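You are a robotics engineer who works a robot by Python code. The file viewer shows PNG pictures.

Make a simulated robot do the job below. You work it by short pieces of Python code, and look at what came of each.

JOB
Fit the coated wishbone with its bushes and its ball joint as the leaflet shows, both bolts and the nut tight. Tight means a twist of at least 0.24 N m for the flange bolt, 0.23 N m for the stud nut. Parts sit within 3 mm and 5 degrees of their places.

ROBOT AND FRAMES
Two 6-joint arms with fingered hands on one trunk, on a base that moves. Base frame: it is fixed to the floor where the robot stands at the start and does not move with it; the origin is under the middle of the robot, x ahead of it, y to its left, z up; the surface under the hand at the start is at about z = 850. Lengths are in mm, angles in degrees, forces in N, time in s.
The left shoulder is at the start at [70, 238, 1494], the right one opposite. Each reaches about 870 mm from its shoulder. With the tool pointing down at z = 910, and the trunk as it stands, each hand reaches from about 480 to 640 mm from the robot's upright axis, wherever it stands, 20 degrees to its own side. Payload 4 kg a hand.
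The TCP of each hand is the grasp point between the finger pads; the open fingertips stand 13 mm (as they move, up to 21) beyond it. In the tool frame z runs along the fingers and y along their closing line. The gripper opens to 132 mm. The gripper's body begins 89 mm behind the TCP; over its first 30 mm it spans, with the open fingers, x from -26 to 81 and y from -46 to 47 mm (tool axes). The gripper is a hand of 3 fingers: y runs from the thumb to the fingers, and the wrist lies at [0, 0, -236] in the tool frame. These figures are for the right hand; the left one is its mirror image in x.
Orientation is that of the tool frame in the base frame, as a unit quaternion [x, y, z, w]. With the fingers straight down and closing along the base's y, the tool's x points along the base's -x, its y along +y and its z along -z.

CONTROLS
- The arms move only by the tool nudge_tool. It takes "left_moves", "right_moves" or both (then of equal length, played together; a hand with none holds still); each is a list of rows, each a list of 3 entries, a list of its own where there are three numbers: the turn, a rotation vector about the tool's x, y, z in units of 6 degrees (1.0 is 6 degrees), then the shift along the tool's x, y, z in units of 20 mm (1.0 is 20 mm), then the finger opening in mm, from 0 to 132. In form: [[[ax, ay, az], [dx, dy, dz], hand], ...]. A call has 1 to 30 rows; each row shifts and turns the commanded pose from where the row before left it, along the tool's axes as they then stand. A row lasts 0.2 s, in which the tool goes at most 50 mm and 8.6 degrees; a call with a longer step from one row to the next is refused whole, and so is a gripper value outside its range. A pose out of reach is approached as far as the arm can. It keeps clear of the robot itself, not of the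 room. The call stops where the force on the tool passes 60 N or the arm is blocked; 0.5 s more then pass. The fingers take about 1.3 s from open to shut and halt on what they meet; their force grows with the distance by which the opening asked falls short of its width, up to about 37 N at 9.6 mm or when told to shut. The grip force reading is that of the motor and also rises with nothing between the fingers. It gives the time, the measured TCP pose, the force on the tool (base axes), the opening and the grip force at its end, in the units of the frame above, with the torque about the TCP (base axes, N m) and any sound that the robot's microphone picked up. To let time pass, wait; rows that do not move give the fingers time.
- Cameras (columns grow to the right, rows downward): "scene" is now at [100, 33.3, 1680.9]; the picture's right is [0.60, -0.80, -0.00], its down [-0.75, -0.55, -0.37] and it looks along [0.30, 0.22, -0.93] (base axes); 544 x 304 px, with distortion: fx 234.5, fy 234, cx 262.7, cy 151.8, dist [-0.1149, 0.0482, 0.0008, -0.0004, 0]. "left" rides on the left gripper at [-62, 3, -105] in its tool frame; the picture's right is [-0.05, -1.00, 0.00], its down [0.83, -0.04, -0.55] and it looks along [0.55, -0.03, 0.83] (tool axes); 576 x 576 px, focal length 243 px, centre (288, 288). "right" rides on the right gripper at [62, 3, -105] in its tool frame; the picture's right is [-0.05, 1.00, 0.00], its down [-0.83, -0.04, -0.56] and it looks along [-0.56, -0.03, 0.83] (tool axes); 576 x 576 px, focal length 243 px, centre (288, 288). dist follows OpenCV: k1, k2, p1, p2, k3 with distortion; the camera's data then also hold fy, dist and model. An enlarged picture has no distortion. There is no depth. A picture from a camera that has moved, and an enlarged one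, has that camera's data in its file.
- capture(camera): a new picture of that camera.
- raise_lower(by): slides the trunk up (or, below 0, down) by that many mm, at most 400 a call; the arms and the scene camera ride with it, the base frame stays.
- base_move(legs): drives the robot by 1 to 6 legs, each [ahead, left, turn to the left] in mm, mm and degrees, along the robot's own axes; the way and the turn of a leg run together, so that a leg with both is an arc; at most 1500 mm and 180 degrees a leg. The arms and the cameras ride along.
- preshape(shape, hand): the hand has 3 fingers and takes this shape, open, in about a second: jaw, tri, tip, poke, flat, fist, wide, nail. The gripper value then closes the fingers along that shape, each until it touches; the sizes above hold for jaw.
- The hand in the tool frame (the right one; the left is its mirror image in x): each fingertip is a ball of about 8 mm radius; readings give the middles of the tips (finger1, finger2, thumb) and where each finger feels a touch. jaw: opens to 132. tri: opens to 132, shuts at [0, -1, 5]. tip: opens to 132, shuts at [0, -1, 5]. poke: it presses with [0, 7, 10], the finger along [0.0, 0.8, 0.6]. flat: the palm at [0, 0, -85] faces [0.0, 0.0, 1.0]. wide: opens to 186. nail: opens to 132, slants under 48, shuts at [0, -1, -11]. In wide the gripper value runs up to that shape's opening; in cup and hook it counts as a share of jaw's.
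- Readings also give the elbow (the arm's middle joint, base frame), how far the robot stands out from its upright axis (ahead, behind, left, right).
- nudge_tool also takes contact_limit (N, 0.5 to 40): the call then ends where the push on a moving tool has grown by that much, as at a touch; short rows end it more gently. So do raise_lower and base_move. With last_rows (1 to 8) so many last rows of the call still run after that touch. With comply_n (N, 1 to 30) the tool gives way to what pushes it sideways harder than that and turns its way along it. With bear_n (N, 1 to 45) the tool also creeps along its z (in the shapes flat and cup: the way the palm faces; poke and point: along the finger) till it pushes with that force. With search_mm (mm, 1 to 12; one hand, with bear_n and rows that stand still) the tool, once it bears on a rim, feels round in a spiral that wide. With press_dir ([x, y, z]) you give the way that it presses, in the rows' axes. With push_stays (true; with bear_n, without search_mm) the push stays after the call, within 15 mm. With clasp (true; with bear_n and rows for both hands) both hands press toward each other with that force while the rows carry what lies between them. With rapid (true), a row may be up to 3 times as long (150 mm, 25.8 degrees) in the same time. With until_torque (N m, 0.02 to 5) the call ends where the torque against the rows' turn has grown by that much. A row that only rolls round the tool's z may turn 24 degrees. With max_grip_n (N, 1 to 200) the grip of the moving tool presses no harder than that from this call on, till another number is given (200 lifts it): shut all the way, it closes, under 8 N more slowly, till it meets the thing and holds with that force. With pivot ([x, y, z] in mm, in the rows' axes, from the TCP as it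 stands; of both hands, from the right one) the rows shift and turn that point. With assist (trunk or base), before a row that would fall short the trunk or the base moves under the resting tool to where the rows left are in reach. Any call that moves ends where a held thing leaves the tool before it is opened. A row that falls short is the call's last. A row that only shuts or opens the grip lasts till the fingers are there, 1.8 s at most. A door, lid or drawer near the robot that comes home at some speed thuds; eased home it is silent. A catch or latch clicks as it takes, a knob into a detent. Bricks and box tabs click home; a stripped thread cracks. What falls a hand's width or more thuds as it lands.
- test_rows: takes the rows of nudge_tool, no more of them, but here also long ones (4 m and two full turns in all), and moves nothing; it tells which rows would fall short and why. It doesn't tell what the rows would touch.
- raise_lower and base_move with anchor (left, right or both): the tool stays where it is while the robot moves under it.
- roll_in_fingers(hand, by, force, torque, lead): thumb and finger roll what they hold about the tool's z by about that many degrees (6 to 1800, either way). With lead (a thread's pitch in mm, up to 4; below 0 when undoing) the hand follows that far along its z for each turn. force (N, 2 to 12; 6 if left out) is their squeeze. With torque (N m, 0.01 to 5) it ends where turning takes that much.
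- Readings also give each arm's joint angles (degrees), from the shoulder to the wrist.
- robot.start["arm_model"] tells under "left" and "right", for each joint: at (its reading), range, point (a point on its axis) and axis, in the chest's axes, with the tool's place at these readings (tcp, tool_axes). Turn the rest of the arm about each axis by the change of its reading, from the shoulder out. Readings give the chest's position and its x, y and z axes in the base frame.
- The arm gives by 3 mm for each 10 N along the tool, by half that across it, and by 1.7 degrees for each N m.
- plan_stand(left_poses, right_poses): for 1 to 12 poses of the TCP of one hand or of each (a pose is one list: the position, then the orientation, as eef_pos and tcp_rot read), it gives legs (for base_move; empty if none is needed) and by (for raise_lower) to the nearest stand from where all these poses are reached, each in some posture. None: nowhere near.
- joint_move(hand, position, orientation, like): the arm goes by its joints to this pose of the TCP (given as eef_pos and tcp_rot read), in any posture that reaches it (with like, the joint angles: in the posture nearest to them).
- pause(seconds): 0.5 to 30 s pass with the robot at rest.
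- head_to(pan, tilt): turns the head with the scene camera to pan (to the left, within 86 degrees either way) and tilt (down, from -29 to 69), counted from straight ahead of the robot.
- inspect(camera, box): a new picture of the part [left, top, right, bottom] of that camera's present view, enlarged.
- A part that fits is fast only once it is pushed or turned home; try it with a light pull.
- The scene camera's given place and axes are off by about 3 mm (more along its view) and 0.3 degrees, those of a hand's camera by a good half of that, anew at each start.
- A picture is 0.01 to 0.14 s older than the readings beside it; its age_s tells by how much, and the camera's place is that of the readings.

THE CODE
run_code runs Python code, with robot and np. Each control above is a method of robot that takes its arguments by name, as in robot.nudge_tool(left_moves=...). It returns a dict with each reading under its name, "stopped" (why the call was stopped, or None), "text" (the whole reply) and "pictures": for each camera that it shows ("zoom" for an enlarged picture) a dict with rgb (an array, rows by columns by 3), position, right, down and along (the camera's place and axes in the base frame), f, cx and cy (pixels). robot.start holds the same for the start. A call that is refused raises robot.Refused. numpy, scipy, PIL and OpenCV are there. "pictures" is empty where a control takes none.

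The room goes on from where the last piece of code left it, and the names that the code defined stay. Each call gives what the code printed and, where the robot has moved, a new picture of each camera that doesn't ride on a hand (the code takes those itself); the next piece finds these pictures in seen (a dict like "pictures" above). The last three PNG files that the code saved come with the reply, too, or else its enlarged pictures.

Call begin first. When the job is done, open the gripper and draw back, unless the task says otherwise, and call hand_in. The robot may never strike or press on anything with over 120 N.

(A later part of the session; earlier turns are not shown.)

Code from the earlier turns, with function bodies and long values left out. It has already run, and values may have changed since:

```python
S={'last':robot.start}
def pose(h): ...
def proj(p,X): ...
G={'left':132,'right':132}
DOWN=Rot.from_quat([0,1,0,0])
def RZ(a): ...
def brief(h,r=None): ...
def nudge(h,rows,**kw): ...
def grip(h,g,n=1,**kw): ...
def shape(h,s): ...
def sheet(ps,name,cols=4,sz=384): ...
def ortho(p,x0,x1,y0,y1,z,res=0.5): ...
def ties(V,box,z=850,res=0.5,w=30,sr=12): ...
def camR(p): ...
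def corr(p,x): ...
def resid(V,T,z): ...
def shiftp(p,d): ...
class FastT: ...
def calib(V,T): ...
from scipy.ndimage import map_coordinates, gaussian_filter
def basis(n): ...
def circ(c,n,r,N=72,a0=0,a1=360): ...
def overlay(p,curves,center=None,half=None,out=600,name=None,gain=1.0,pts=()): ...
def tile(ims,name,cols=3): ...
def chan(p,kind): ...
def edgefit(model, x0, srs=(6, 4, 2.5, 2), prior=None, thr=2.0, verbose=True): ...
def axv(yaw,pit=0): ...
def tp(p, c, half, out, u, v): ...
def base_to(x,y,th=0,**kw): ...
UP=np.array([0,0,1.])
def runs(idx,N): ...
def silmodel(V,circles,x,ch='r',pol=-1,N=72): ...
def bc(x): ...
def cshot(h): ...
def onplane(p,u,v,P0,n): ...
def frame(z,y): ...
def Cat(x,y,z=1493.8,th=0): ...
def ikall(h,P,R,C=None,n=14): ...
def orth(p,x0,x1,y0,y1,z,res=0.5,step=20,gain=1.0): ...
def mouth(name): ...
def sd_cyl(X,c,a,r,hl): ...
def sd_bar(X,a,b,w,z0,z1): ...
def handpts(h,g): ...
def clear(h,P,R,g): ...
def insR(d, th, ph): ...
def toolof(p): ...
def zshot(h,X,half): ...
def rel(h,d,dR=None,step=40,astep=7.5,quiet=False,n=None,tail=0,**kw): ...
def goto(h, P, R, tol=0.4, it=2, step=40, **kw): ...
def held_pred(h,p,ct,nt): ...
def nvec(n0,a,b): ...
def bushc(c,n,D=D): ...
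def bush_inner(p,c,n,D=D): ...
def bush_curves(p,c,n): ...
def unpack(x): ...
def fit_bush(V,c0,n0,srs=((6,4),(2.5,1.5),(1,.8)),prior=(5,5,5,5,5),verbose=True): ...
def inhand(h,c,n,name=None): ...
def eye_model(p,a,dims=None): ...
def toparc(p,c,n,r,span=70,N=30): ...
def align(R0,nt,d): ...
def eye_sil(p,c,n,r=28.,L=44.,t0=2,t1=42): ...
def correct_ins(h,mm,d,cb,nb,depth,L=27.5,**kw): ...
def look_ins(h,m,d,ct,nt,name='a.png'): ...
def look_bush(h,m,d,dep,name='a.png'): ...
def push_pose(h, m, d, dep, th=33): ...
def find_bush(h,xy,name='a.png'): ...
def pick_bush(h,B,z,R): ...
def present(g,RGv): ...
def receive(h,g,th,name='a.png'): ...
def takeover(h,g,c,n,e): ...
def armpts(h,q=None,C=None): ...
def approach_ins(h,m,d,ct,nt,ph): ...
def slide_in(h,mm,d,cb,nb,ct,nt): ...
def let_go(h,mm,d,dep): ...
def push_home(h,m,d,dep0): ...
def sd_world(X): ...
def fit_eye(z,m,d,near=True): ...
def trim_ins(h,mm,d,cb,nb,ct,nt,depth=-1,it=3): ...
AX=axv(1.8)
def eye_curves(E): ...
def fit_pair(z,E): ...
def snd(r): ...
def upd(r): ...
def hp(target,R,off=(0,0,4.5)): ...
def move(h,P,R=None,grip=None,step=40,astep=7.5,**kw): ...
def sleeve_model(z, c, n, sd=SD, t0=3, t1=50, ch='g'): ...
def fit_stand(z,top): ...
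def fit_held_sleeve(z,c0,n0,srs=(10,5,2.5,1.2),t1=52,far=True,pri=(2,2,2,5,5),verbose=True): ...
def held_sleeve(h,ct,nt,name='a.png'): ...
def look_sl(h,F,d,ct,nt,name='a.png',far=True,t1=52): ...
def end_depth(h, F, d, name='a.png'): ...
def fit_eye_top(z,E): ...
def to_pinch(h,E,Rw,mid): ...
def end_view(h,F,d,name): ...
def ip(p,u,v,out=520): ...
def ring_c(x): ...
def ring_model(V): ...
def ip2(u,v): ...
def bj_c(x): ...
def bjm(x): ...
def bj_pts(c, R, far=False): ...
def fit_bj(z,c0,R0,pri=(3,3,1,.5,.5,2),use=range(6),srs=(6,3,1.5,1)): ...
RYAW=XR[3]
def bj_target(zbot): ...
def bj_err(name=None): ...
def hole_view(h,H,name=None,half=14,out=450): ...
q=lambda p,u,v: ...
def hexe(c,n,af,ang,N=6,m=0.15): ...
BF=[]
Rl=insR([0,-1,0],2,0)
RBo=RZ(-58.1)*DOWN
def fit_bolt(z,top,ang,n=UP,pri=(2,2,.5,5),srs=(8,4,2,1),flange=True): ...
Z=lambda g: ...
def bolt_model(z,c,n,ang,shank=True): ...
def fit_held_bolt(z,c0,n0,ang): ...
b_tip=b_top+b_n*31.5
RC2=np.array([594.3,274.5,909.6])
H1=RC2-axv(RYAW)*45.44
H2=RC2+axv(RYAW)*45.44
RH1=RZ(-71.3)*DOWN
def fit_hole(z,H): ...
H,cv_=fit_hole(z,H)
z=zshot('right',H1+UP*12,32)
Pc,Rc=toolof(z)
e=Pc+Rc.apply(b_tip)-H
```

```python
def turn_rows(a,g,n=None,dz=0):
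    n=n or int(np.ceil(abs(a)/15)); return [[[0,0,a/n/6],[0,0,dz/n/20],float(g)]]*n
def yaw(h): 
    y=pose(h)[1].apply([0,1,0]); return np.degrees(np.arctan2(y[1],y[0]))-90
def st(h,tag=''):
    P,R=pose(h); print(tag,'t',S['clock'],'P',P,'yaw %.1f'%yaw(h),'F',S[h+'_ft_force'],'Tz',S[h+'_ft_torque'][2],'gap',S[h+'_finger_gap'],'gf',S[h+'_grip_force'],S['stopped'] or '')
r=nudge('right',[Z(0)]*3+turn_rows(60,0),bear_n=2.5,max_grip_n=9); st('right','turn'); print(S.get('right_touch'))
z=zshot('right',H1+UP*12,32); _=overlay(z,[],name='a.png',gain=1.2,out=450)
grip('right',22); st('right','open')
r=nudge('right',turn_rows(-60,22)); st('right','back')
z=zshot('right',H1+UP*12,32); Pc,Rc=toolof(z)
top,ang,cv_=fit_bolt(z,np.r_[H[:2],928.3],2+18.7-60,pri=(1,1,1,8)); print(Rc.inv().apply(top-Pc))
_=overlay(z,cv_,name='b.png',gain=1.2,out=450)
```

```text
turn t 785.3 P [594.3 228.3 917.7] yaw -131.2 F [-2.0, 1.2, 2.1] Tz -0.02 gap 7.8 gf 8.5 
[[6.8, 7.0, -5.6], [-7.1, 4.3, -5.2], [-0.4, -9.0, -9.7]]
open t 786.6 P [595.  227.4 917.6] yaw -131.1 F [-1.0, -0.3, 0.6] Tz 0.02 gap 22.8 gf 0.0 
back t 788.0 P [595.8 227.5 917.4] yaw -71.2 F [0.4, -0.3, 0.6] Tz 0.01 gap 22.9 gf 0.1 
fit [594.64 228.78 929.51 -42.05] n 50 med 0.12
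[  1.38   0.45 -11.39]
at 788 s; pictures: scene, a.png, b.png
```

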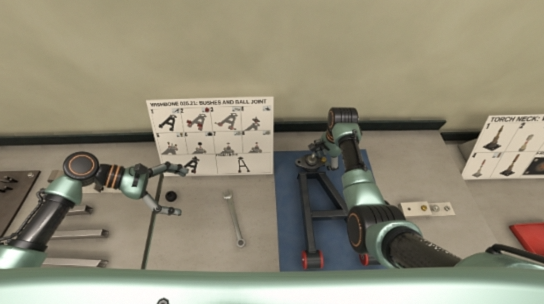

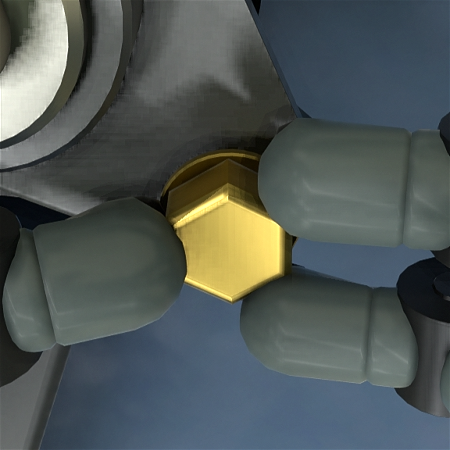

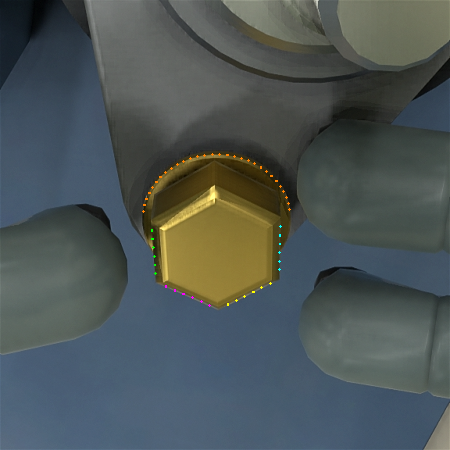

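```python
def measure_bolt(h,Hh,ztop,name=None):
    # bolt height from its parallax against the ball joint's collar, in one picture
    z=zshot(h,(Hh*2+RC2)/3+UP*14,45)
    az=np.degrees(np.arctan2(*(Hh-RC2)[1::-1]))
    def mc(x):
        c=np.r_[RC2[:2]+x,RC2[2]]
        return [(z,circ(c+UP*14.4,UP,20.69,50,az-100,az+100),c,0,'g'),(z,circ(c+UP*18,UP,15.9,40,az-100,az+100),c,0,'g')]
    o=edgefit(mc,[0,0],srs=(6,3,1.5),thr=.5,prior=[2,2],verbose=False)
    c0=np.r_[Hh[:2]+o,ztop]
    g=chan(z,'y'); best=None
    for a in range(0,60,5):
        for dz in np.arange(-3,3.1,1):
            c=c0+UP*dz; sc=0
            for r_,sg in((16,1),(18.4,-1)):
                E=[e for e in hexe(c-UP*.8,UP,r_,a) if (e.mean(0)-c)[:2]@(z['position']-c)[:2]<0]
                sc+=sg*map_coordinates(g,proj(z,np.vstack(E))[:,::-1].T-.5,order=1).mean()
            if best is None or sc>best[0]: best=(sc,a,dz)
    m=lambda x:bolt_model(z,np.r_[c0[:2]+x[2:4],x[0]],UP,x[1],False)
    x=edgefit(m,[ztop+best[2],best[1],0,0],srs=(4,2,1),thr=.5,prior=[3,6,.3,.05],verbose=False)
    Pc,Rc=toolof(z); top=np.r_[c0[:2]+x[2:4],x[0]]
    if name: overlay(z,[k[1] for k in mc(o)+m(x)],name=name,gain=1.2,out=500)
    return top,x[1],Rc.inv().apply(top-Pc)
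top,ang,intool=measure_bolt('right',H1,929); print(top,ang,intool)
def stroke(h,a=60,gf=9,bear=2,tq=None,op=22):
    grip(h,0,max_grip_n=gf)
    kw={'until_torque':tq} if tq else {}
    if bear: kw['bear_n']=bear
    y0=yaw(h); r=nudge(h,turn_rows(a,0),**kw); info=(round((y0-yaw(h)+180)%360-180,1),pose(h)[0][2],S[h+'_ft_force'],S[h+'_ft_torque'][2],S[h+'_grip_force'],r['stopped'])
    grip(h,op)
    return info
def back(h,R0):
    P,R=pose(h); a=np.degrees((R.inv()*R0).as_rotvec()[2]); return nudge(h,turn_rows(a,G[h],n=3))
for i in range(6):
    info=stroke('right'); back('right',RH1)
    top,ang,intool=measure_bolt('right',H1,top[2],'a.png' if i==5 else None); print(info,'top %.2f'%top[2],'ang %.0f'%(ang%60),intool,S['clock'])
```

```text
[595.57 228.43 927.96] 17.329865905631728 [ 0.75  1.21 -9.85]
(np.float64(60.2), np.float64(916.2), [-2.5, -1.4, 3.4], 0.0, 9.0, None) top 926.74 ang 21 [  1.15   0.48 -12.08] 793.3
(np.float64(60.2), np.float64(915.3), [-3.4, 0.0, 3.1], 0.0, 8.6, None) top 926.02 ang 21 [  0.54   0.46 -10.15] 798.9
(np.float64(60.0), np.float64(914.0), [-2.8, 0.9, 1.7], 0.02, 6.5, None) top 926.34 ang 21 [  1.24   0.6  -11.51] 803.4
(np.float64(59.9), np.float64(913.5), [-4.9, -1.4, 4.3], -0.01, 4.6, None) top 924.80 ang 31 [ -0.8   -0.36 -12.06] 809.9
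(np.float64(60.0), np.float64(912.9), [-2.3, -2.0, 1.2], 0.0, 5.4, None) top 925.87 ang 22 [  0.66  -0.39 -12.66] 814.6
(np.float64(60.0), np.float64(913.8), [-5.8, -0.9, 2.5], 0.01, 4.8, None) top 924.80 ang 20 [  1.21   0.54 -15.61] 820.7
at 821 s; pictures: scene, a.png
```

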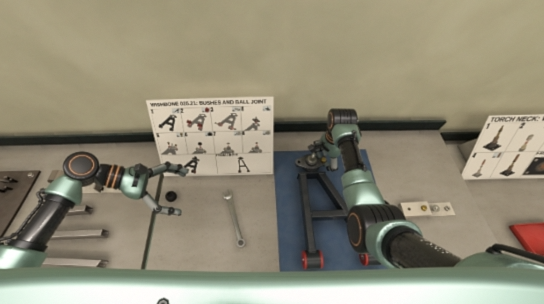

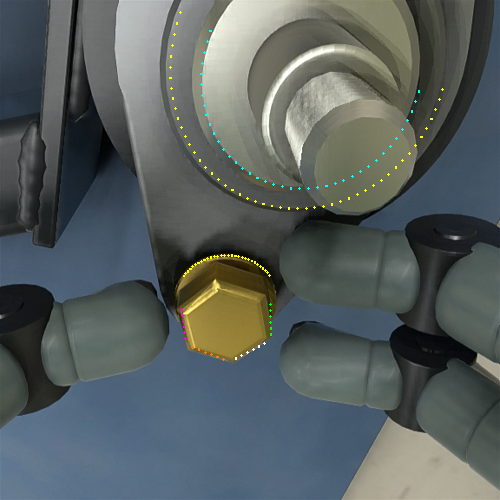

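```python
PIV=[0,1.5,0]
def stroke(h,a=60,gf=9,tq=0.15,op=22,dz=0.25):
    grip(h,0,max_grip_n=gf)
    y0=yaw(h); r=nudge(h,turn_rows(a,0,dz=dz),pivot=PIV,until_torque=tq)
    info='turned %.0f F %s Tz %.2f gf %.1f %s'%((y0-yaw(h)+180)%360-180,S[h+'_ft_force'],S[h+'_ft_torque'][2],S[h+'_grip_force'],r['stopped'] or '')
    grip(h,op)
    return info,r['stopped']
def back(h,R0):
    P,R=pose(h); a=np.degrees((R.inv()*R0).as_rotvec()[2]); return nudge(h,turn_rows(a,G[h],n=3),pivot=PIV)
def recentre(h,intool,ztop,floor):
    P,R=pose(h); want=np.array([0,1.5,-11.3]); e=np.array(intool)-want
    if ztop+want[2]<floor: e[2]=intool[2]+(ztop-floor)
    e=np.clip(e,-4,4)*np.array([.7,.7,.8])
    if np.linalg.norm(e)>0.7: nudge(h,[[[0,0,0],(e/20).tolist(),float(G[h])]],contact_limit=4)
def run_strokes(h,Hh,R0,top,intool,n,name='a.png'):
    for i in range(n):
        recentre(h,intool,top[2],911.0)
        info,stp=stroke(h)
        if stp: print(info); return top,intool,True
        back(h,R0)
        top,ang,intool=measure_bolt(h,Hh,top[2]-.25,name); print(info,'| top %.1f'%top[2],'ang %.0f'%(ang%60),intool)
    return top,intool,False
top,intool,done=run_strokes('right',H1,RH1,top,intool,8)
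```

```text
turned 60 F [0.2, -1.9, 1.6] Tz 0.03 gf 9.3  | top 925.5 ang 28 [ -0.08   0.24 -11.48]
turned 60 F [0.0, -1.8, 2.3] Tz 0.05 gf 9.4  | top 924.8 ang 27 [ -0.04   0.24 -11.51]
turned 60 F [3.0, -0.7, 1.1] Tz 0.02 gf 9.1  | top 925.6 ang 33 [ -0.14   2.37 -11.62]
turned 60 F [1.1, 1.0, -0.4] Tz 0.03 gf 9.1  | top 924.6 ang 31 [  0.18   1.89 -11.15]
turned 60 F [-2.0, 1.2, -0.1] Tz 0.03 gf 9.2  | top 927.2 ang 34 [  1.35   1.9  -13.66]
turned 60 F [0.7, -1.4, -0.1] Tz 0.02 gf 9.0  | top 923.1 ang 32 [-1.29  2.42 -9.37]
turned 60 F [-2.7, 0.6, 0.7] Tz 0.02 gf 8.1  | top 924.2 ang 42 [  0.27   0.55 -11.93]
turned 60 F [0.4, 0.5, -0.4] Tz 0.04 gf 9.0  | top 923.5 ang 30 [  0.58   3.04 -11.01]
at 861 s; pictures: scene, a.png
```

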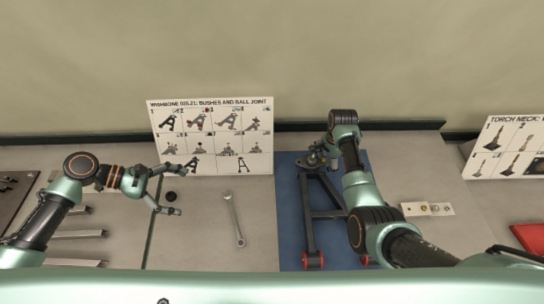

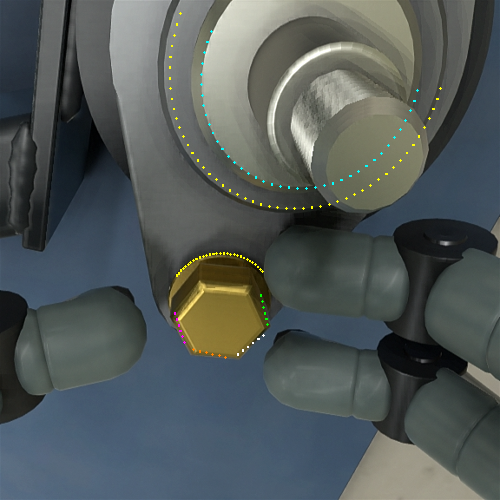

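```python
def run_strokes(h,Hh,R0,zt,intool,n,name='a.png',floor=910.7):
    for i in range(n):
        recentre(h,intool,zt,floor)
        info,stp=stroke(h)
        if stp: print(info); return zt,intool,True
        back(h,R0)
        top,ang,intool=measure_bolt(h,Hh,zt-.25,name)
        zt=max(zt-.25+0.25*(top[2]-zt+.25),919.3); intool=intool+[0,0,top[2]-zt]
        print(info,'| top %.1f %.1f'%(top[2],zt),'ang %.0f'%(ang%60),intool)
    return zt,intool,False
zt,intool,done=run_strokes('right',H1,RH1,923.6,intool,22)
```

```text
turned 60 F [-0.6, -2.9, -1.1] Tz -0.01 gf 7.7  | top 922.8 923.2 ang 39 [ -0.84   1.6  -10.66]
turned 60 F [-3.1, -1.1, -1.0] Tz 0.04 gf 7.3  | top 926.2 923.8 ang 43 [  2.5    0.36 -13.5 ]
turned 60 F [2.0, -1.0, 0.4] Tz 0.01 gf 8.7  | top 923.5 923.5 ang 48 [ -1.83   1.78 -11.47]
turned 60 F [-0.2, -1.2, -0.1] Tz 0.00 gf 9.2  | top 923.0 923.2 ang 48 [ -0.58   1.59 -10.61]
turned 60 F [-0.5, 1.2, 2.2] Tz 0.01 gf 8.3  | top 920.8 922.4 ang 50 [ -0.96   1.4  -12.74]
turned 60 F [-1.6, 1.1, 0.9] Tz 0.02 gf 9.4  | top 926.5 923.3 ang 48 [  2.83   1.68 -11.1 ]
turned 60 F [4.8, -0.3, 0.2] Tz 0.04 gf 9.4  | top 922.6 922.9 ang 4 [ -2.05   0.86 -11.46]
turned 60 F [0.3, 1.3, -0.8] Tz 0.02 gf 6.4  | top 921.2 922.3 ang 13 [  0.04   2.1  -10.81]
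turned 60 F [-1.3, -1.3, 0.5] Tz 0.02 gf 9.0  | top 921.7 922.0 ang 15 [-0.1   2.54 -9.18]
turned 60 F [-0.5, 2.4, -0.9] Tz 0.03 gf 4.9  | top 922.5 921.9 ang 17 [  0.12   1.02 -12.12]
turned 60 F [1.1, -0.2, 0.1] Tz 0.02 gf 6.2  | top 922.0 921.7 ang 26 [ -0.75   1.06 -11.43]
turned 60 F [-1.9, 0.7, -0.1] Tz 0.01 gf 6.1  | top 920.2 921.2 ang 27 [ -0.4    1.69 -12.35]
turned 60 F [0.4, -1.0, -0.4] Tz 0.03 gf 8.3  | top 920.5 920.8 ang 26 [ -0.04   0.86 -10.36]
turned 60 F [1.9, -1.0, 1.3] Tz 0.02 gf 8.0  | top 920.1 920.5 ang 25 [ -0.01   0.73 -11.32]
turned 60 F [1.9, 0.8, 1.8] Tz 0.01 gf 9.2  | top 921.1 920.4 ang 24 [  0.26   1.21 -10.67]
turned 60 F [1.2, -0.3, -0.3] Tz 0.03 gf 9.0  | top 919.4 920.0 ang 22 [-0.68  2.28 -9.8 ]
turned 60 F [-0.7, -1.7, 2.2] Tz 0.05 gf 9.1  | top 919.2 919.6 ang 7 [ 0.34  2.34 -9.37]
turned 60 F [1.7, 2.2, 2.4] Tz 0.10 gf 8.5  | top 923.4 920.4 ang 49 [  1.4    0.95 -10.12]
turned 60 F [2.7, 1.8, 5.2] Tz 0.06 gf 8.7  | top 922.5 920.7 ang 51 [ 0.2   0.97 -9.63]
turned 60 F [1.2, 1.8, 4.2] Tz 0.09 gf 8.7  | top 921.3 920.7 ang 53 [-0.46  1.05 -9.85]
turned 60 F [3.0, 1.8, 1.7] Tz 0.09 gf 8.7  | top 918.8 920.0 ang 46 [ -1.27   1.49 -11.53]
turned 60 F [0.6, 3.4, 2.1] Tz 0.03 gf 9.2  | top 924.1 920.9 ang 51 [ 0.93  1.61 -7.4 ]
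at 981 s; pictures: scene, a.png
```

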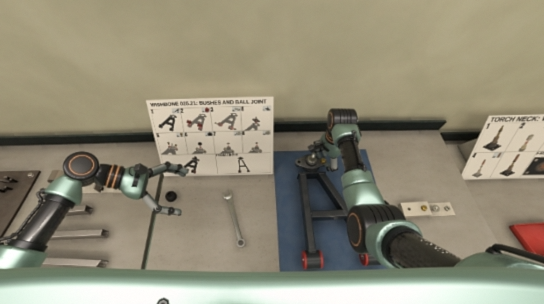

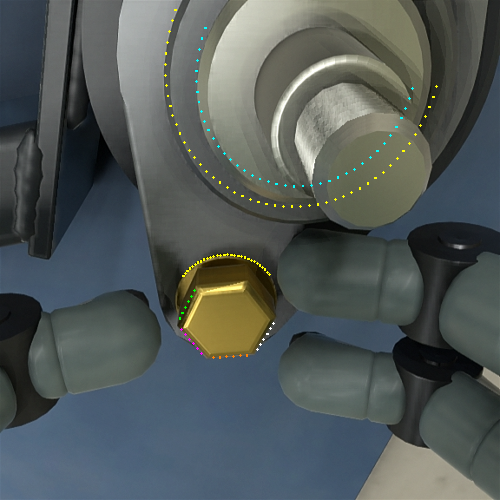

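```python
def mean_t(h,n=6):
    T=[]
    for i in range(n):
        r=nudge(h,[Z(G[h])]); T.append(S[h+'_ft_torque'][2])
    return float(np.mean(T))
def precise_centre(h,Hh,ztop):
    z=zshot(h,np.r_[Hh[:2],ztop],25)
    g=chan(z,'y'); m_=g>0.55*np.percentile(g,97); 
    best=None
    for a in range(0,60,10):
        top,ang,cv_=None,None,None
        m=lambda x:bolt_model(z,np.r_[x[:2],ztop],UP,x[2],False)
        x=edgefit(m,np.r_[Hh[:2],a],srs=(10,5,2),thr=.5,prior=[3,3,10],verbose=False)
        c=np.r_[x[:2],ztop]; sc=0
        for r_,sg in((16.2,1),(17.8,-1)):
            E=[e for e in hexe(c-UP*.8,UP,r_,x[2],m=0.02) if (e.mean(0)-c)[:2]@(z['position']-c)[:2]<0]
            sc+=sg*map_coordinates(g,proj(z,np.vstack(E))[:,::-1].T-.5,order=1).mean()
        if best is None or sc>best[0]: best=(sc,x)
    x=best[1]; Pc,Rc=toolof(z); c=np.r_[x[:2],ztop]
    overlay(z,[k[1] for k in m(x)],name='a.png',gain=1.3,out=450)
    return c,x[2]%60,Rc.inv().apply(c-Pc)
nudge('right',turn_rows(18,22),pivot=PIV)
c,ang,intool=precise_centre('right',H1,919.6); print(c,ang,intool,yaw('right'))
```

```text
[597.22 227.97 919.6 ] 54.28226572604722 [-0.22  1.51 -9.38] -89.35151193708016
at 982 s; pictures: scene, a.png
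```

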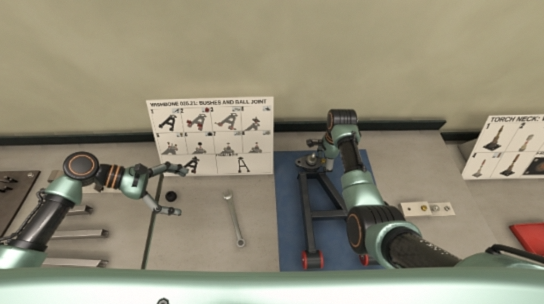

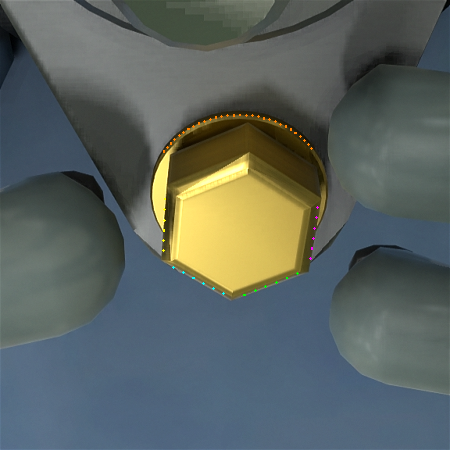

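```python
def tighten(h,target=0.35,maxa=36,gf=37,stepa=3):
    t0=mean_t(h,5)
    grip(h,0,max_grip_n=10); grip(h,0,max_grip_n=gf); upd(robot.pause(seconds=.5)); st(h,'gripped'); print(S.get(h+'_touch'),'t0 %.2f'%t0)
    a=0; best=0
    while a<maxa:
        nudge(h,turn_rows(stepa,0,n=1),pivot=PIV); a+=stepa
        t=mean_t(h,3)-t0; best=max(best,t)
        print(a,'yaw %.1f'%yaw(h),'Tz %.2f'%t,S[h+'_ft_force'],S[h+'_grip_force'],S[h+'_finger_gap'])
        if t>target: print('held %.3f'%(mean_t(h,8)-t0)); break
    return best
best=tighten('right')
```

```text
gripped t 985.8 P [593.3 229.2 912.5] yaw -89.2 F [0.9, -1.0, 1.6] Tz -0.05 gap 6.0 gf 37.6 
[[6.9, 7.2, -3.3], [-7.2, 6.0, -4.3], [-2.8, -8.2, -5.3]] t0 0.01
3 yaw -92.1 Tz 0.07 [-0.4, 1.0, 2.3] 37.5 5.6
6 yaw -94.9 Tz 0.06 [0.5, 4.0, 0.3] 36.7 5.1
9 yaw -97.9 Tz 0.10 [1.5, 3.1, -0.4] 36.8 5.1
12 yaw -100.8 Tz 0.14 [0.4, 2.6, 3.0] 36.7 5.1
15 yaw -103.6 Tz 0.15 [-0.3, 0.8, 2.4] 37.2 5.1
18 yaw -107.1 Tz 0.15 [2.7, 1.9, -0.3] 37.1 5.0
21 yaw -109.8 Tz 0.21 [0.1, 0.9, 2.4] 37.1 5.2
24 yaw -113.0 Tz 0.25 [3.0, 0.7, 1.3] 37.2 5.2
27 yaw -115.6 Tz 0.26 [0.9, 1.0, 2.5] 37.2 5.2
30 yaw -118.7 Tz 0.25 [0.9, 0.6, 2.3] 36.9 5.2
33 yaw -121.4 Tz 0.30 [2.6, 1.2, -0.1] 37.3 5.3
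36 yaw -124.6 Tz 0.23 [3.1, 0.1, 1.6] 37.1 5.2
at 1003 s; pictures: scene
```

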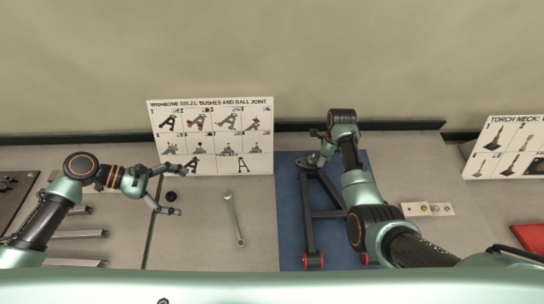

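```python
grip('right',0,max_grip_n=8); grip('right',22)
back('right',RZ(-80)*DOWN)
c,ang,intool=precise_centre('right',H1,919.6); print(c,ang,intool,yaw('right'))
```

```text
[594.98 228.79 919.6 ] 38.37221570650821 [-0.54  1.57 -8.67] -79.86038018554483
at 1006 s; pictures: scene, a.png
```

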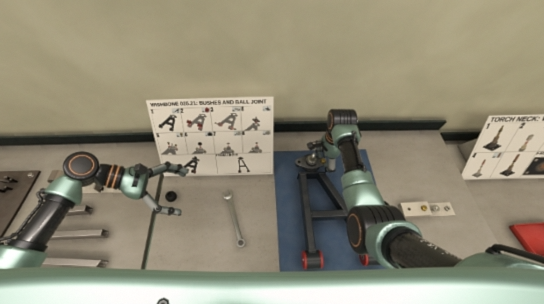

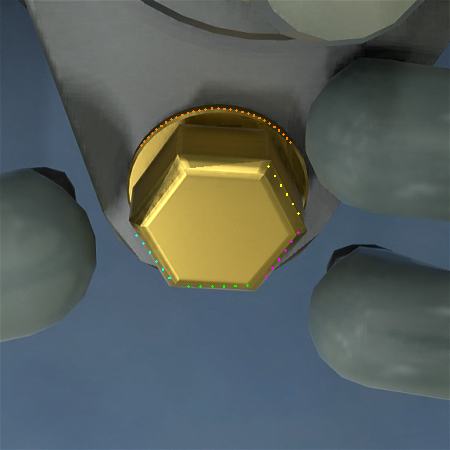

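```python
back('right',RZ(-107)*DOWN)
c,ang,intool=precise_centre('right',H1,919.6); print(c,ang,intool,yaw('right'))
best=tighten('right',maxa=27)
grip('right',0,max_grip_n=8); grip('right',22)
back('right',RZ(-80)*DOWN)
c,ang,intool=precise_centre('right',H1,919.6); print(c,ang,intool,yaw('right'))
```

```text
[594.76 227.67 919.6 ] 24.780824917535934 [-1.2   1.62 -7.76] -107.4060144238968
gripped t 1011.3 P [594.2 228.3 911.1] yaw -107.2 F [0.4, 0.2, 0.7] Tz -0.05 gap 6.0 gf 37.2 
[[7.6, 7.0, -3.3], [-7.0, 5.8, -3.5], [-2.3, -8.0, -4.2]] t0 0.00
3 yaw -110.0 Tz 0.05 [-0.8, 1.0, 0.8] 36.8 5.5
6 yaw -112.7 Tz 0.04 [0.8, 1.0, 0.0] 36.7 5.2
9 yaw -115.9 Tz 0.08 [2.7, 2.0, 0.3] 37.1 5.0
12 yaw -118.6 Tz 0.23 [2.3, 1.7, 1.1] 36.6 5.0
15 yaw -121.5 Tz 0.29 [0.6, 1.5, 2.5] 37.0 5.1
18 yaw -124.5 Tz 0.25 [3.1, 0.6, 1.8] 37.1 5.1
21 yaw -127.7 Tz 0.23 [3.3, 0.6, 2.4] 37.3 5.1
24 yaw -130.7 Tz 0.28 [3.7, 2.8, 0.0] 37.2 5.1
27 yaw -133.8 Tz 0.20 [2.7, 1.4, 0.4] 37.0 5.0
[596.56 227.04 919.6 ] 39.8833432104151 [-0.9   0.97 -7.64] -79.85999380055866
at 1027 s; pictures: scene, a.png
```

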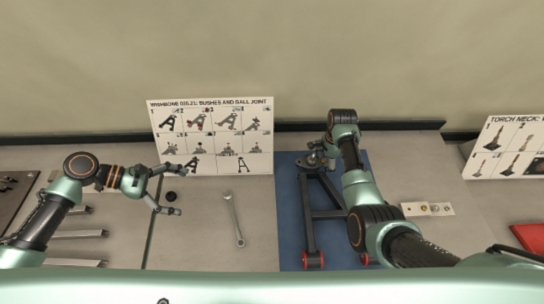

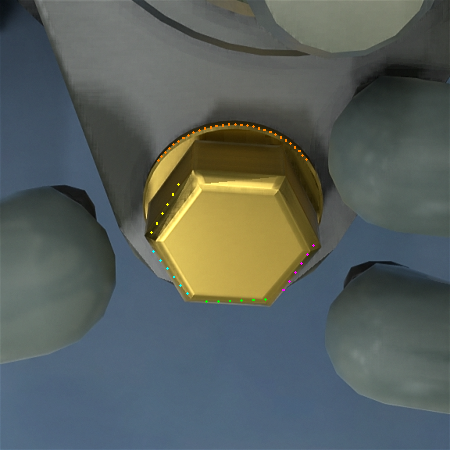

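```python
rel('right',[0,0,75],step=15,quiet=True)
shape('right','tip'); grip('right',24,max_grip_n=10); print(S['right_fingertips'])
Rw=RZ(-100)*DOWN
goto('right',np.r_[H1[:2],945]-Rw.apply(PIV),Rw,step=15)
c,ang,intool=precise_centre('right',H1,919.6); print(c,ang,intool)
Rc=pose('right')[1]
rel('right',Rc.apply([intool[0],intool[1]-1.5,intool[2]-9]),step=5,contact_limit=3)
r=rel('right',[0,0,-9],step=1,contact_limit=3)
c,ang,intool=precise_centre('right',H1,919.6); print(c,ang,intool,S.get('right_touch'))
```

```text
[[12.0, 18.9, 5.3], [-12.1, 19.9, 4.5], [0.0, -20.8, 3.7]]
right t 1034.3 pos [592.9 229.4 946.9] z [ 0.    0.01 -1.  ] y [ 0.98 -0.17  0.  ] F [-0.1, -0.3, -0.9] T [-0.03, -0.01, 0.02] gap 24.0 gf 0.1 q [24.2, -1.4, 0.0, 71.2, -0.9, -95.1, 10.4] 
[595.94 228.69 919.6 ] 34.625824114529316 [-0.62  1.34 26.77]
right t 1035.5 pos [594.6 228.3 927. ] z [-0.    0.01 -1.  ] y [ 0.98 -0.17 -0.  ] F [0.4, -1.0, -0.3] T [0.01, 0.01, 0.03] gap 24.0 gf 0.0 q [24.5, -1.3, 0.0, 67.4, -0.9, -91.6, 10.4] 
right t 1037.5 pos [594.5 226.6 920.5] z [ 0.    0.01 -1.  ] y [ 0.98 -0.17  0.  ] F [0.2, -0.3, 2.2] T [0.02, -0.02, -0.01] gap 24.3 gf 0.1 q [24.5, -1.2, 0.0, 66.1, -0.8, -90.3, 10.4] 
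[596.28 228.26 919.6 ] 32.81062155355947 [0.61 0.24 1.38] [[11.7, 16.0, 10.0], None, [5.4, -18.5, 10.3]]
at 1038 s; pictures: scene, a.png
```

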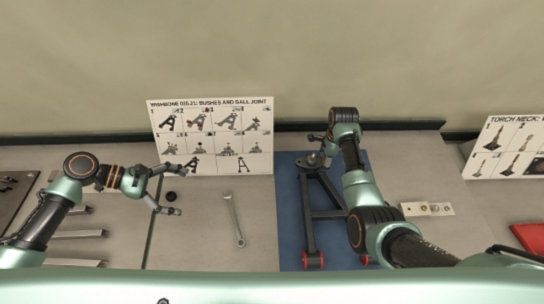

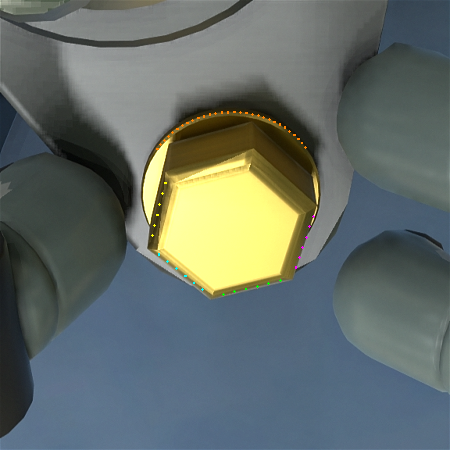

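```python
rel('right',[0.5,1.0,3.2],quiet=True)
grip('right',0,max_grip_n=6); print(S['right_fingertips'],S.get('right_touch'))
r=nudge('right',[Z(0)]*4,bear_n=5); st('right','bear'); print(S.get('right_touch'))
best=tighten('right',maxa=30)
```

```text
[[11.6, 20.1, 5.9], [-12.0, 14.1, 6.0], [0.1, -17.0, 4.6]] [[12.3, 17.0, 11.9], [-7.0, 11.8, 13.3], [2.5, -13.2, 8.9]]
bear t 1039.7 P [594.7 227.7 923. ] yaw -100.0 F [-1.1, -1.0, 6.1] Tz 0.02 gap 16.6 gf 6.1 
[[12.4, 16.2, 12.2], [-6.7, 12.6, 13.5], [2.9, -16.3, 10.5]]
gripped t 1042.8 P [594.6 227.6 923. ] yaw -99.7 F [-1.9, -2.4, 6.4] Tz 0.17 gap 16.1 gf 37.5 
[[14.5, 16.7, 14.1], [-7.1, 12.2, 13.3], [4.9, -18.1, 13.3]] t0 0.02
3 yaw -102.7 Tz 0.09 [-7.5, -10.1, 6.0] 37.4 14.1
6 yaw -105.1 Tz 0.20 [-8.6, -11.0, 6.2] 36.9 14.1
9 yaw -108.6 Tz 0.16 [-10.4, -11.4, 7.5] 37.4 14.0
12 yaw -111.3 Tz 0.20 [-10.7, -11.8, 8.0] 37.1 13.7
15 yaw -114.4 Tz 0.26 [-10.5, -10.4, 9.1] 36.8 13.7
18 yaw -117.3 Tz 0.28 [-11.7, -8.0, 7.6] 37.1 13.7
21 yaw -120.5 Tz 0.13 [-12.3, -7.1, 10.0] 36.7 13.8
24 yaw -123.4 Tz 0.16 [-11.5, -5.1, 9.1] 37.0 13.8
27 yaw -126.9 Tz -0.02 [-12.8, -3.0, 9.4] 36.6 13.9
30 yaw -129.8 Tz 0.02 [-10.8, -3.0, 8.5] 37.3 13.9
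at 1057 s; pictures: scene
```

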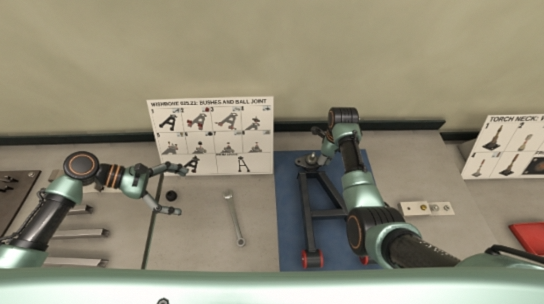

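```python
grip('right',0,max_grip_n=6); grip('right',30); st('right')
rel('right',[0,0,25],step=8,quiet=True)
move('right',np.r_[H1[:2],1000],RZ(-90)*DOWN,quiet=True)
def fit_assembly(h,name='a.png'):
    z=zshot(h,RC2+UP*15,70)
    c,R,cv_=fit_bj(z,RC2-UP*1.2,RZ(RYAW-90),pri=(3,3,.3,.2,.2,1),use=(0,2,3,4,5) if False else (2,3,4,5))
    overlay(z,cv_+[circ(H2,UP,5.9,30),circ(H1+UP*1.4,UP,10.5,30)],name=name,gain=1.2); return c
move('right',np.r_[RC2[:2]-[0,25],1000],RZ(-90)*DOWN,quiet=True)
print(fit_assembly('right'))
```

```text
t 1060.4 P [590.  225.4 924.6] yaw -129.8 F [0.1, -0.2, 1.0] Tz -0.02 gap 30.0 gf 0.0 
fit [594.06 273.64 908.38  -0.27   0.04  -0.  ] n 124 med 0.2
[594.06 273.64 908.38]
at 1064 s; pictures: scene, a.png
```

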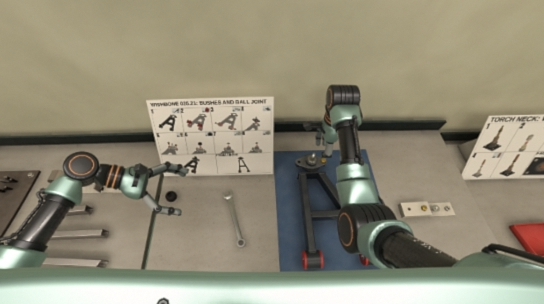

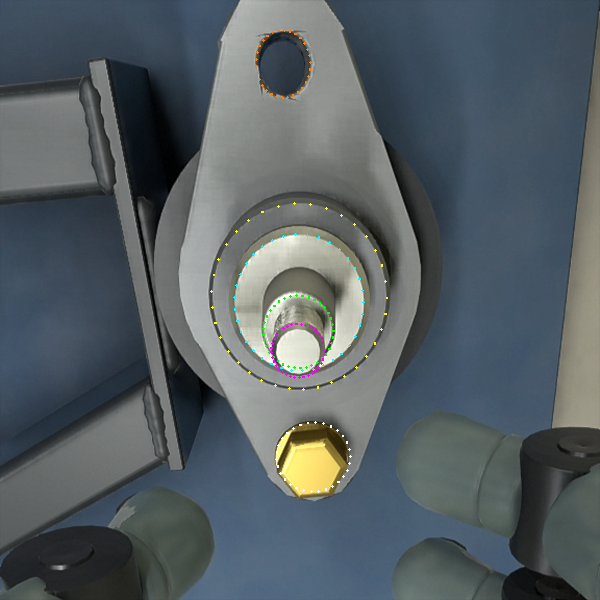

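```python
shape('right','nail'); grip('right',32)
move('right',[580,235,990],RBo,quiet=True)
base_to(-110,100)
B2=BF[1][:3].copy()
move('right',np.r_[B2[:2],960],RBo,quiet=True)
goto('right',np.r_[B2[:2],900],RBo)
z=zshot('right',B2,25); top,ang,cv_=fit_bolt(z,B2,31.9); Pc,Rc=toolof(z)
r=rel('right',np.r_[top[:2],878.0]-Rc.apply([0,1.0,0])-Pc,step=8,contact_limit=3)
z=zshot('right',B2,28); top,ang,cv_=fit_bolt(z,top,31.9); Pc,Rc=toolof(z); it=Rc.inv().apply(top-Pc); print(it)
e=np.array([it[0],it[1]-1.0,0])
if np.linalg.norm(e)>0.8: rel('right',Rc.apply(e),quiet=True)
r=nudge('right',[Z(32)]*4,bear_n=3)
r=nudge('right',[Z(0)]*6,bear_n=3,max_grip_n=5); brief('right'); print(S['right_fingertips'],S.get('right_touch'))
grip('right',0,max_grip_n=9)
rel('right',[0,0,8],step=4,quiet=True); print(S.get('right_touch'))
rel('right',[0,0,40],step=8); print(S.get('right_touch'))
P=pose('right')[0]; zr=zshot('right',P-UP*5,24); Pc,Rc=toolof(zr)
c,n,ang,cv_=fit_held_bolt(zr,Pc+Rc.apply([0,0.5,-11]),UP,31.9)
b_top=Rc.inv().apply(c-Pc); b_n=Rc.inv().apply(-n); b_tip=b_top+b_n*31.5; print(b_top,b_n,b_tip)
_=overlay(zr,cv_,name='a.png',gain=1.3,out=500)
```

```text
base [-115.3, 96.2, 0.1] None
right t 1074.4 pos [ 421.8 -125.5  899.5] z [ 0. -0. -1.] y [0.85 0.53 0.  ] F [0.0, 0.8, 0.2] T [-0.03, 0.02, -0.03] gap 32.6 gf 0.0 q [21.7, -1.6, 0.0, 66.5, -1.6, -88.0, -31.0] 
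fit [ 420.92 -125.86  883.47   31.93] n 57 med 0.15
right t 1075.7 pos [ 419.5 -127.4  878.1] z [ 0.  0. -1.] y [0.85 0.53 0.  ] F [-0.4, 0.4, 0.0] T [0.0, -0.01, 0.01] gap 32.6 gf 0.0 q [21.7, -1.4, 0.0, 62.5, -1.3, -84.0, -31.0] 
fit [ 422.25 -125.48  884.31   32.08] n 58 med 0.12
[-0.48  2.02 -5.07]
right t 1080.2 pos [ 420.9 -126.   871.9] z [-0.  0. -1.] y [ 0.85  0.53 -0.  ] F [0.5, 0.5, 2.3] T [0.02, -0.01, 0.01] gap 8.5 gf 4.6 q [22.6, -1.3, 0.0, 60.0, -1.0, -82.8, -31.0] 
[[11.7, 9.6, -11.3], [-11.9, 10.8, -11.0], [0.1, -16.0, -11.9]] [[6.6, 4.6, -6.6], [-7.3, 6.2, -5.2], [-1.2, -10.4, -6.1]]
[[6.8, 5.4, -6.2], [-7.5, 5.5, -6.0], [0.3, -8.3, -11.6]]
right t 1082.9 pos [ 420.9 -127.4  919.6] z [-0.  0. -1.] y [ 0.85  0.53 -0.  ] F [0.2, -0.7, -0.7] T [-0.01, -0.03, 0.01] gap 6.9 gf 9.3 q [21.2, -1.4, 0.0, 70.9, -1.1, -92.2, -31.2] 
[[6.8, 5.4, -6.3], [-6.8, 5.9, -6.7], [0.1, -7.5, -10.4]]
fit [ 420.9  -126.57  931.61    3.13    2.96   36.68] n 64 med 0.12
[ -0.03   0.42 -11.12] [-0.02 -0.07  1.  ] [-0.61 -1.85 20.29]
at 1083 s; pictures: scene, a.png
```

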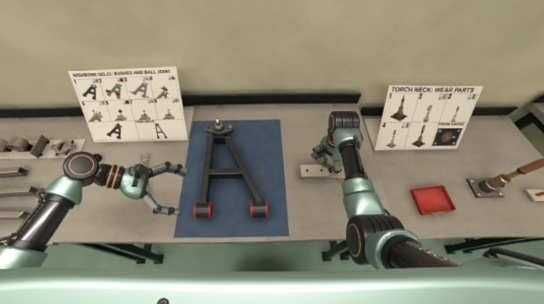

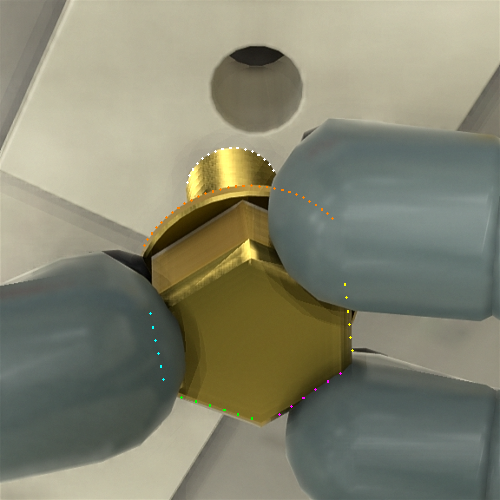

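```python
move('right',[400,-110,1035],RZ(-88)*DOWN,step=25,quiet=True)
move('left',[380,60,1010],Rl,quiet=True)
P,R=toolof(cshot('right'))
zl=zshot('left',P-UP*5,30); zr=zshot('right',P-UP*5,24); Pc,Rc=toolof(zr)
c,n,ang,cv_=fit_held_bolt(zr,Pc+Rc.apply(b_top),Rc.apply(-b_n),7)
b_top=Rc.inv().apply(c-Pc); b_n=Rc.inv().apply(-n); b_tip=b_top+b_n*31.5; print(b_top,b_n,b_tip)
tile([overlay(zl,[circ(c-n*8.55,n,10.48,30),circ(c-n*30.3,n,4.9,20)]+eye_sil(zl,c,-n,5,t0=11,t1=30),P-UP*5,30,gain=1.4,out=500),overlay(zr,cv_,P-UP*5,24,gain=1.3,out=500)],'a.png',2)
bx,by,_=S['robot x, y, heading']
move('left',[bx+370,by+230,1060],insR(-AX,35,0),quiet=True)
```

```text
fit [ 402.08 -111.33 1046.63    0.55    0.26    9.45] n 63 med 0.08
[  0.03   0.6  -11.03] [-0.02 -0.08  1.  ] [-0.68 -1.98 20.36]
at 1090 s; pictures: scene, a.png
```

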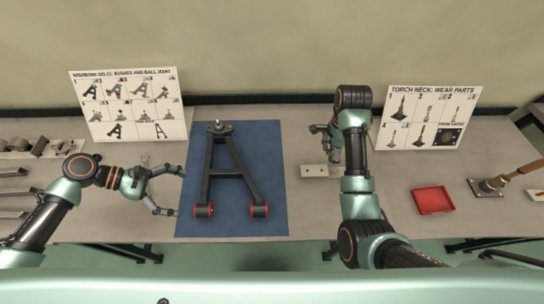

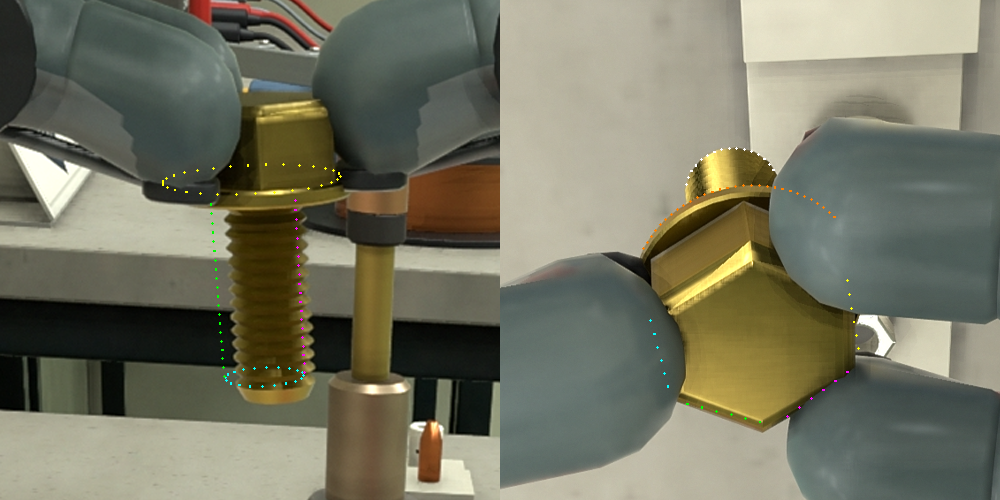

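```python
move('right',[bx+545,by-215,1005],RZ(-55)*DOWN,quiet=True)
base_to(0,440); base_to(45,465,8)
RH2=RZ(-45.3)*DOWN
Rins=align(RZ(-55)*DOWN,b_n,-UP)
move('right',np.r_[H2[:2],1005],Rins,quiet=True)
goto('right',H2+UP*14-Rins.apply(b_tip),Rins,step=15)
z=zshot('right',H2+UP*12,32); H,cv_=fit_hole(z,H2); Pc,Rc=toolof(z); e=Pc+Rc.apply(b_tip)-H; print(e)
rel('right',[-e[0],-e[1],-(e[2]-4)],Rins*Rc.inv(),step=5,contact_limit=2)
z=zshot('right',H2+UP*12,32); H,cv_=fit_hole(z,H); Pc,Rc=toolof(z)
c,n,ang,cv2=fit_held_bolt(z,Pc+Rc.apply(b_top),Rc.apply(-b_n),42); e=c-n*31.5-H; print(e,n)
_=overlay(z,cv_+cv2,name='a.png',gain=1.2,out=500)
```

```text
base [3.6, 436.8, 0.2] None
base [42.4, 469.5, 7.9] None
right t 1097.5 pos [593.9 320.6 944.2] z [ 0.05  0.07 -1.  ] y [0.82 0.57 0.08] F [-0.1, 1.2, 0.0] T [-0.02, 0.0, -0.04] gap 6.8 gf 9.2 q [17.0, -0.1, 0.0, 81.2, 3.4, -94.4, -26.9] 
fit [594.05 317.68] n 42 med 0.18
[-1.19  2.1  14.74]
right t 1098.5 pos [595.7 317.4 932.4] z [ 0.05  0.07 -1.  ] y [0.82 0.57 0.08] F [0.5, 0.4, 0.1] T [-0.02, -0.01, -0.01] gap 6.8 gf 8.7 q [17.2, 0.2, 0.0, 78.8, 3.6, -92.3, -26.6] 
fit [594.48 318.35] n 40 med 0.19
fit [595.53 317.72 943.97   1.23  -1.03  37.93] n 61 med 0.13
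[ 0.32 -0.01  2.89] [ 0.02 -0.02  1.  ]
Traceback (most recent call last):
  File "code142", line 12, in <module>
    _=overlay(z,cv_+cv2,name='a.png',gain=1.2,out=500)
  File "code15", line 18, in overlay
    im=Image.fromarray(cv2.warpAffine(rgb,M,(out,out),flags=cv2.INTER_CUBIC)); d=ImageDraw.Draw(im)
                       ^^^^^^^^^^^^^^
AttributeError: 'list' object has no attribute 'warpAffine'
at 1099 s; pictures: scene, 1714_zoom.png, 1717_zoom.png
```

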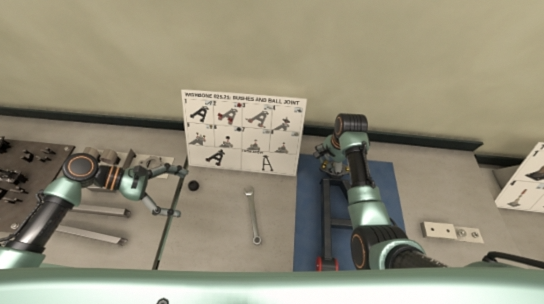

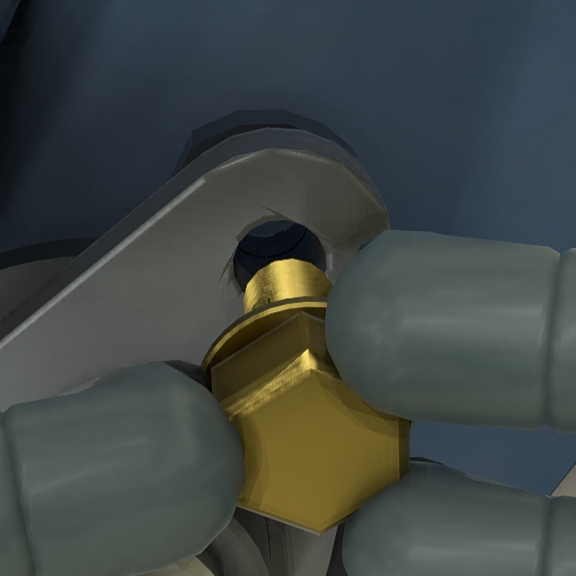

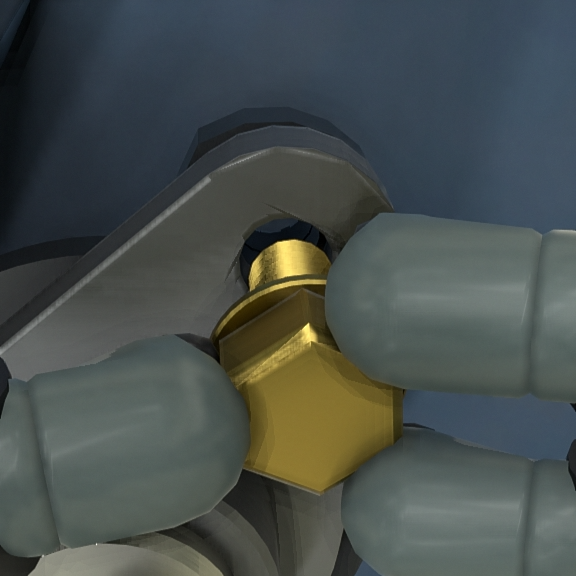

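```python
import cv2
b_top=Rc.inv().apply(c-Pc); b_n=Rc.inv().apply(-n); b_tip=b_top+b_n*31.5
for i in range(3):
    z=zshot('right',H2+UP*12,32); Pc,Rc=toolof(z); e=Pc+Rc.apply(b_tip)-H; print(e)
    if e[2]<-12: break
    r=rel('right',[0,0,-(e[2]+16)],step=1.2,contact_limit=2.5)
    upd(robot.pause(seconds=0.5)); F=np.array(S['right_mean force']); print(F)
    if np.linalg.norm(F[:2])>1.2: rel('right',np.r_[F[:2]/np.linalg.norm(F[:2])*0.7,0],quiet=True)
z=zshot('right',H2+UP*12,32); Pc,Rc=toolof(z); e=Pc+Rc.apply(b_tip)-H; print(e)
_=overlay(z,[],name='a.png',gain=1.2,out=500)
```

```text
[ 0.32 -0.01  2.89]
right t 1101.8 pos [593.1 319.6 918. ] z [ 0.05  0.07 -1.  ] y [0.82 0.57 0.08] F [-2.8, 1.3, -1.7] T [-0.02, 0.01, -0.01] gap 6.4 gf 8.9 q [17.0, 0.0, 0.0, 76.2, 3.4, -89.6, -26.7] STOP:stopped in row 14 (right hand): the force on the tool changed by as much as was asked; the commanded pose now lies on the row's line, as far along as the tool got
[-3.14  0.64 -2.35]
[ -1.18   0.5  -13.02]
[ -1.18   0.5  -13.02]
at 1103 s; pictures: scene, a.png
```

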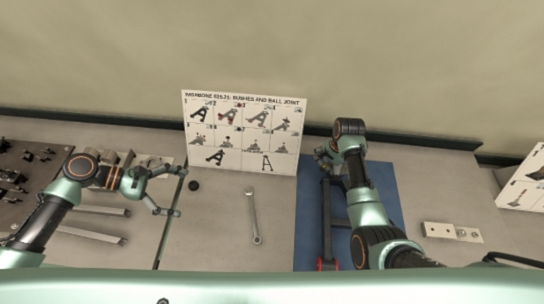

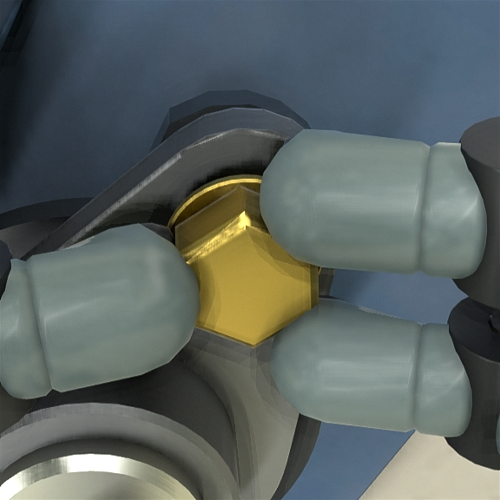

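```python
grip('right',22)
P,R=pose('right')
rel('right',[0,0,0],RH2*R.inv(),quiet=True,contact_limit=3)
def run2(h,Hh,R0,zt,n,every=2,floor=910.7):
    for i in range(n):
        if i%every==0:
            c,ang,intool=precise_centre(h,Hh,zt); recentre(h,intool,zt,floor)
        info,stp=stroke(h,tq=0.09)
        zt=max(zt-.25,919.6)
        if i%every==0: print(i,info,'| zt %.1f'%zt,'ang %.0f'%ang,intool)
        if stp: print(i,info); return zt,True
        back(h,R0)
    return zt,False
zt,done=run2('right',H2,RH2,928.0,14)
top,ang,intool=measure_bolt('right',H2,zt,'b.png'); print(top)
```

```text
0 turned 60 F [2.7, 0.9, 1.8] Tz -0.01 gf 9.0  | zt 927.8 ang 36 [ 0.75 -1.43 -8.31]
2 turned 60 F [0.9, -1.4, -0.3] Tz 0.00 gf 6.3  | zt 927.2 ang 41 [ -0.74   1.54 -13.45]
4 turned 60 F [-0.6, -1.2, 0.9] Tz 0.01 gf 6.5  | zt 926.8 ang 49 [ -0.54   0.62 -10.12]
6 turned 60 F [3.4, -0.5, 2.8] Tz 0.04 gf 8.7  | zt 926.2 ang 54 [  0.72   2.04 -10.61]
8 turned 60 F [-3.1, -0.6, 0.2] Tz 0.01 gf 9.0  | zt 925.8 ang 55 [ -0.71   0.83 -11.4 ]
10 turned 60 F [0.1, 1.6, 0.4] Tz 0.01 gf 8.9  | zt 925.2 ang 56 [  0.2    1.1  -13.38]
12 turned 60 F [3.1, 0.2, -0.9] Tz 0.03 gf 9.8  | zt 924.8 ang 56 [  0.81   1.05 -12.57]
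[592.66 319.28 926.02]
at 1176 s; pictures: scene, a.png, b.png
```

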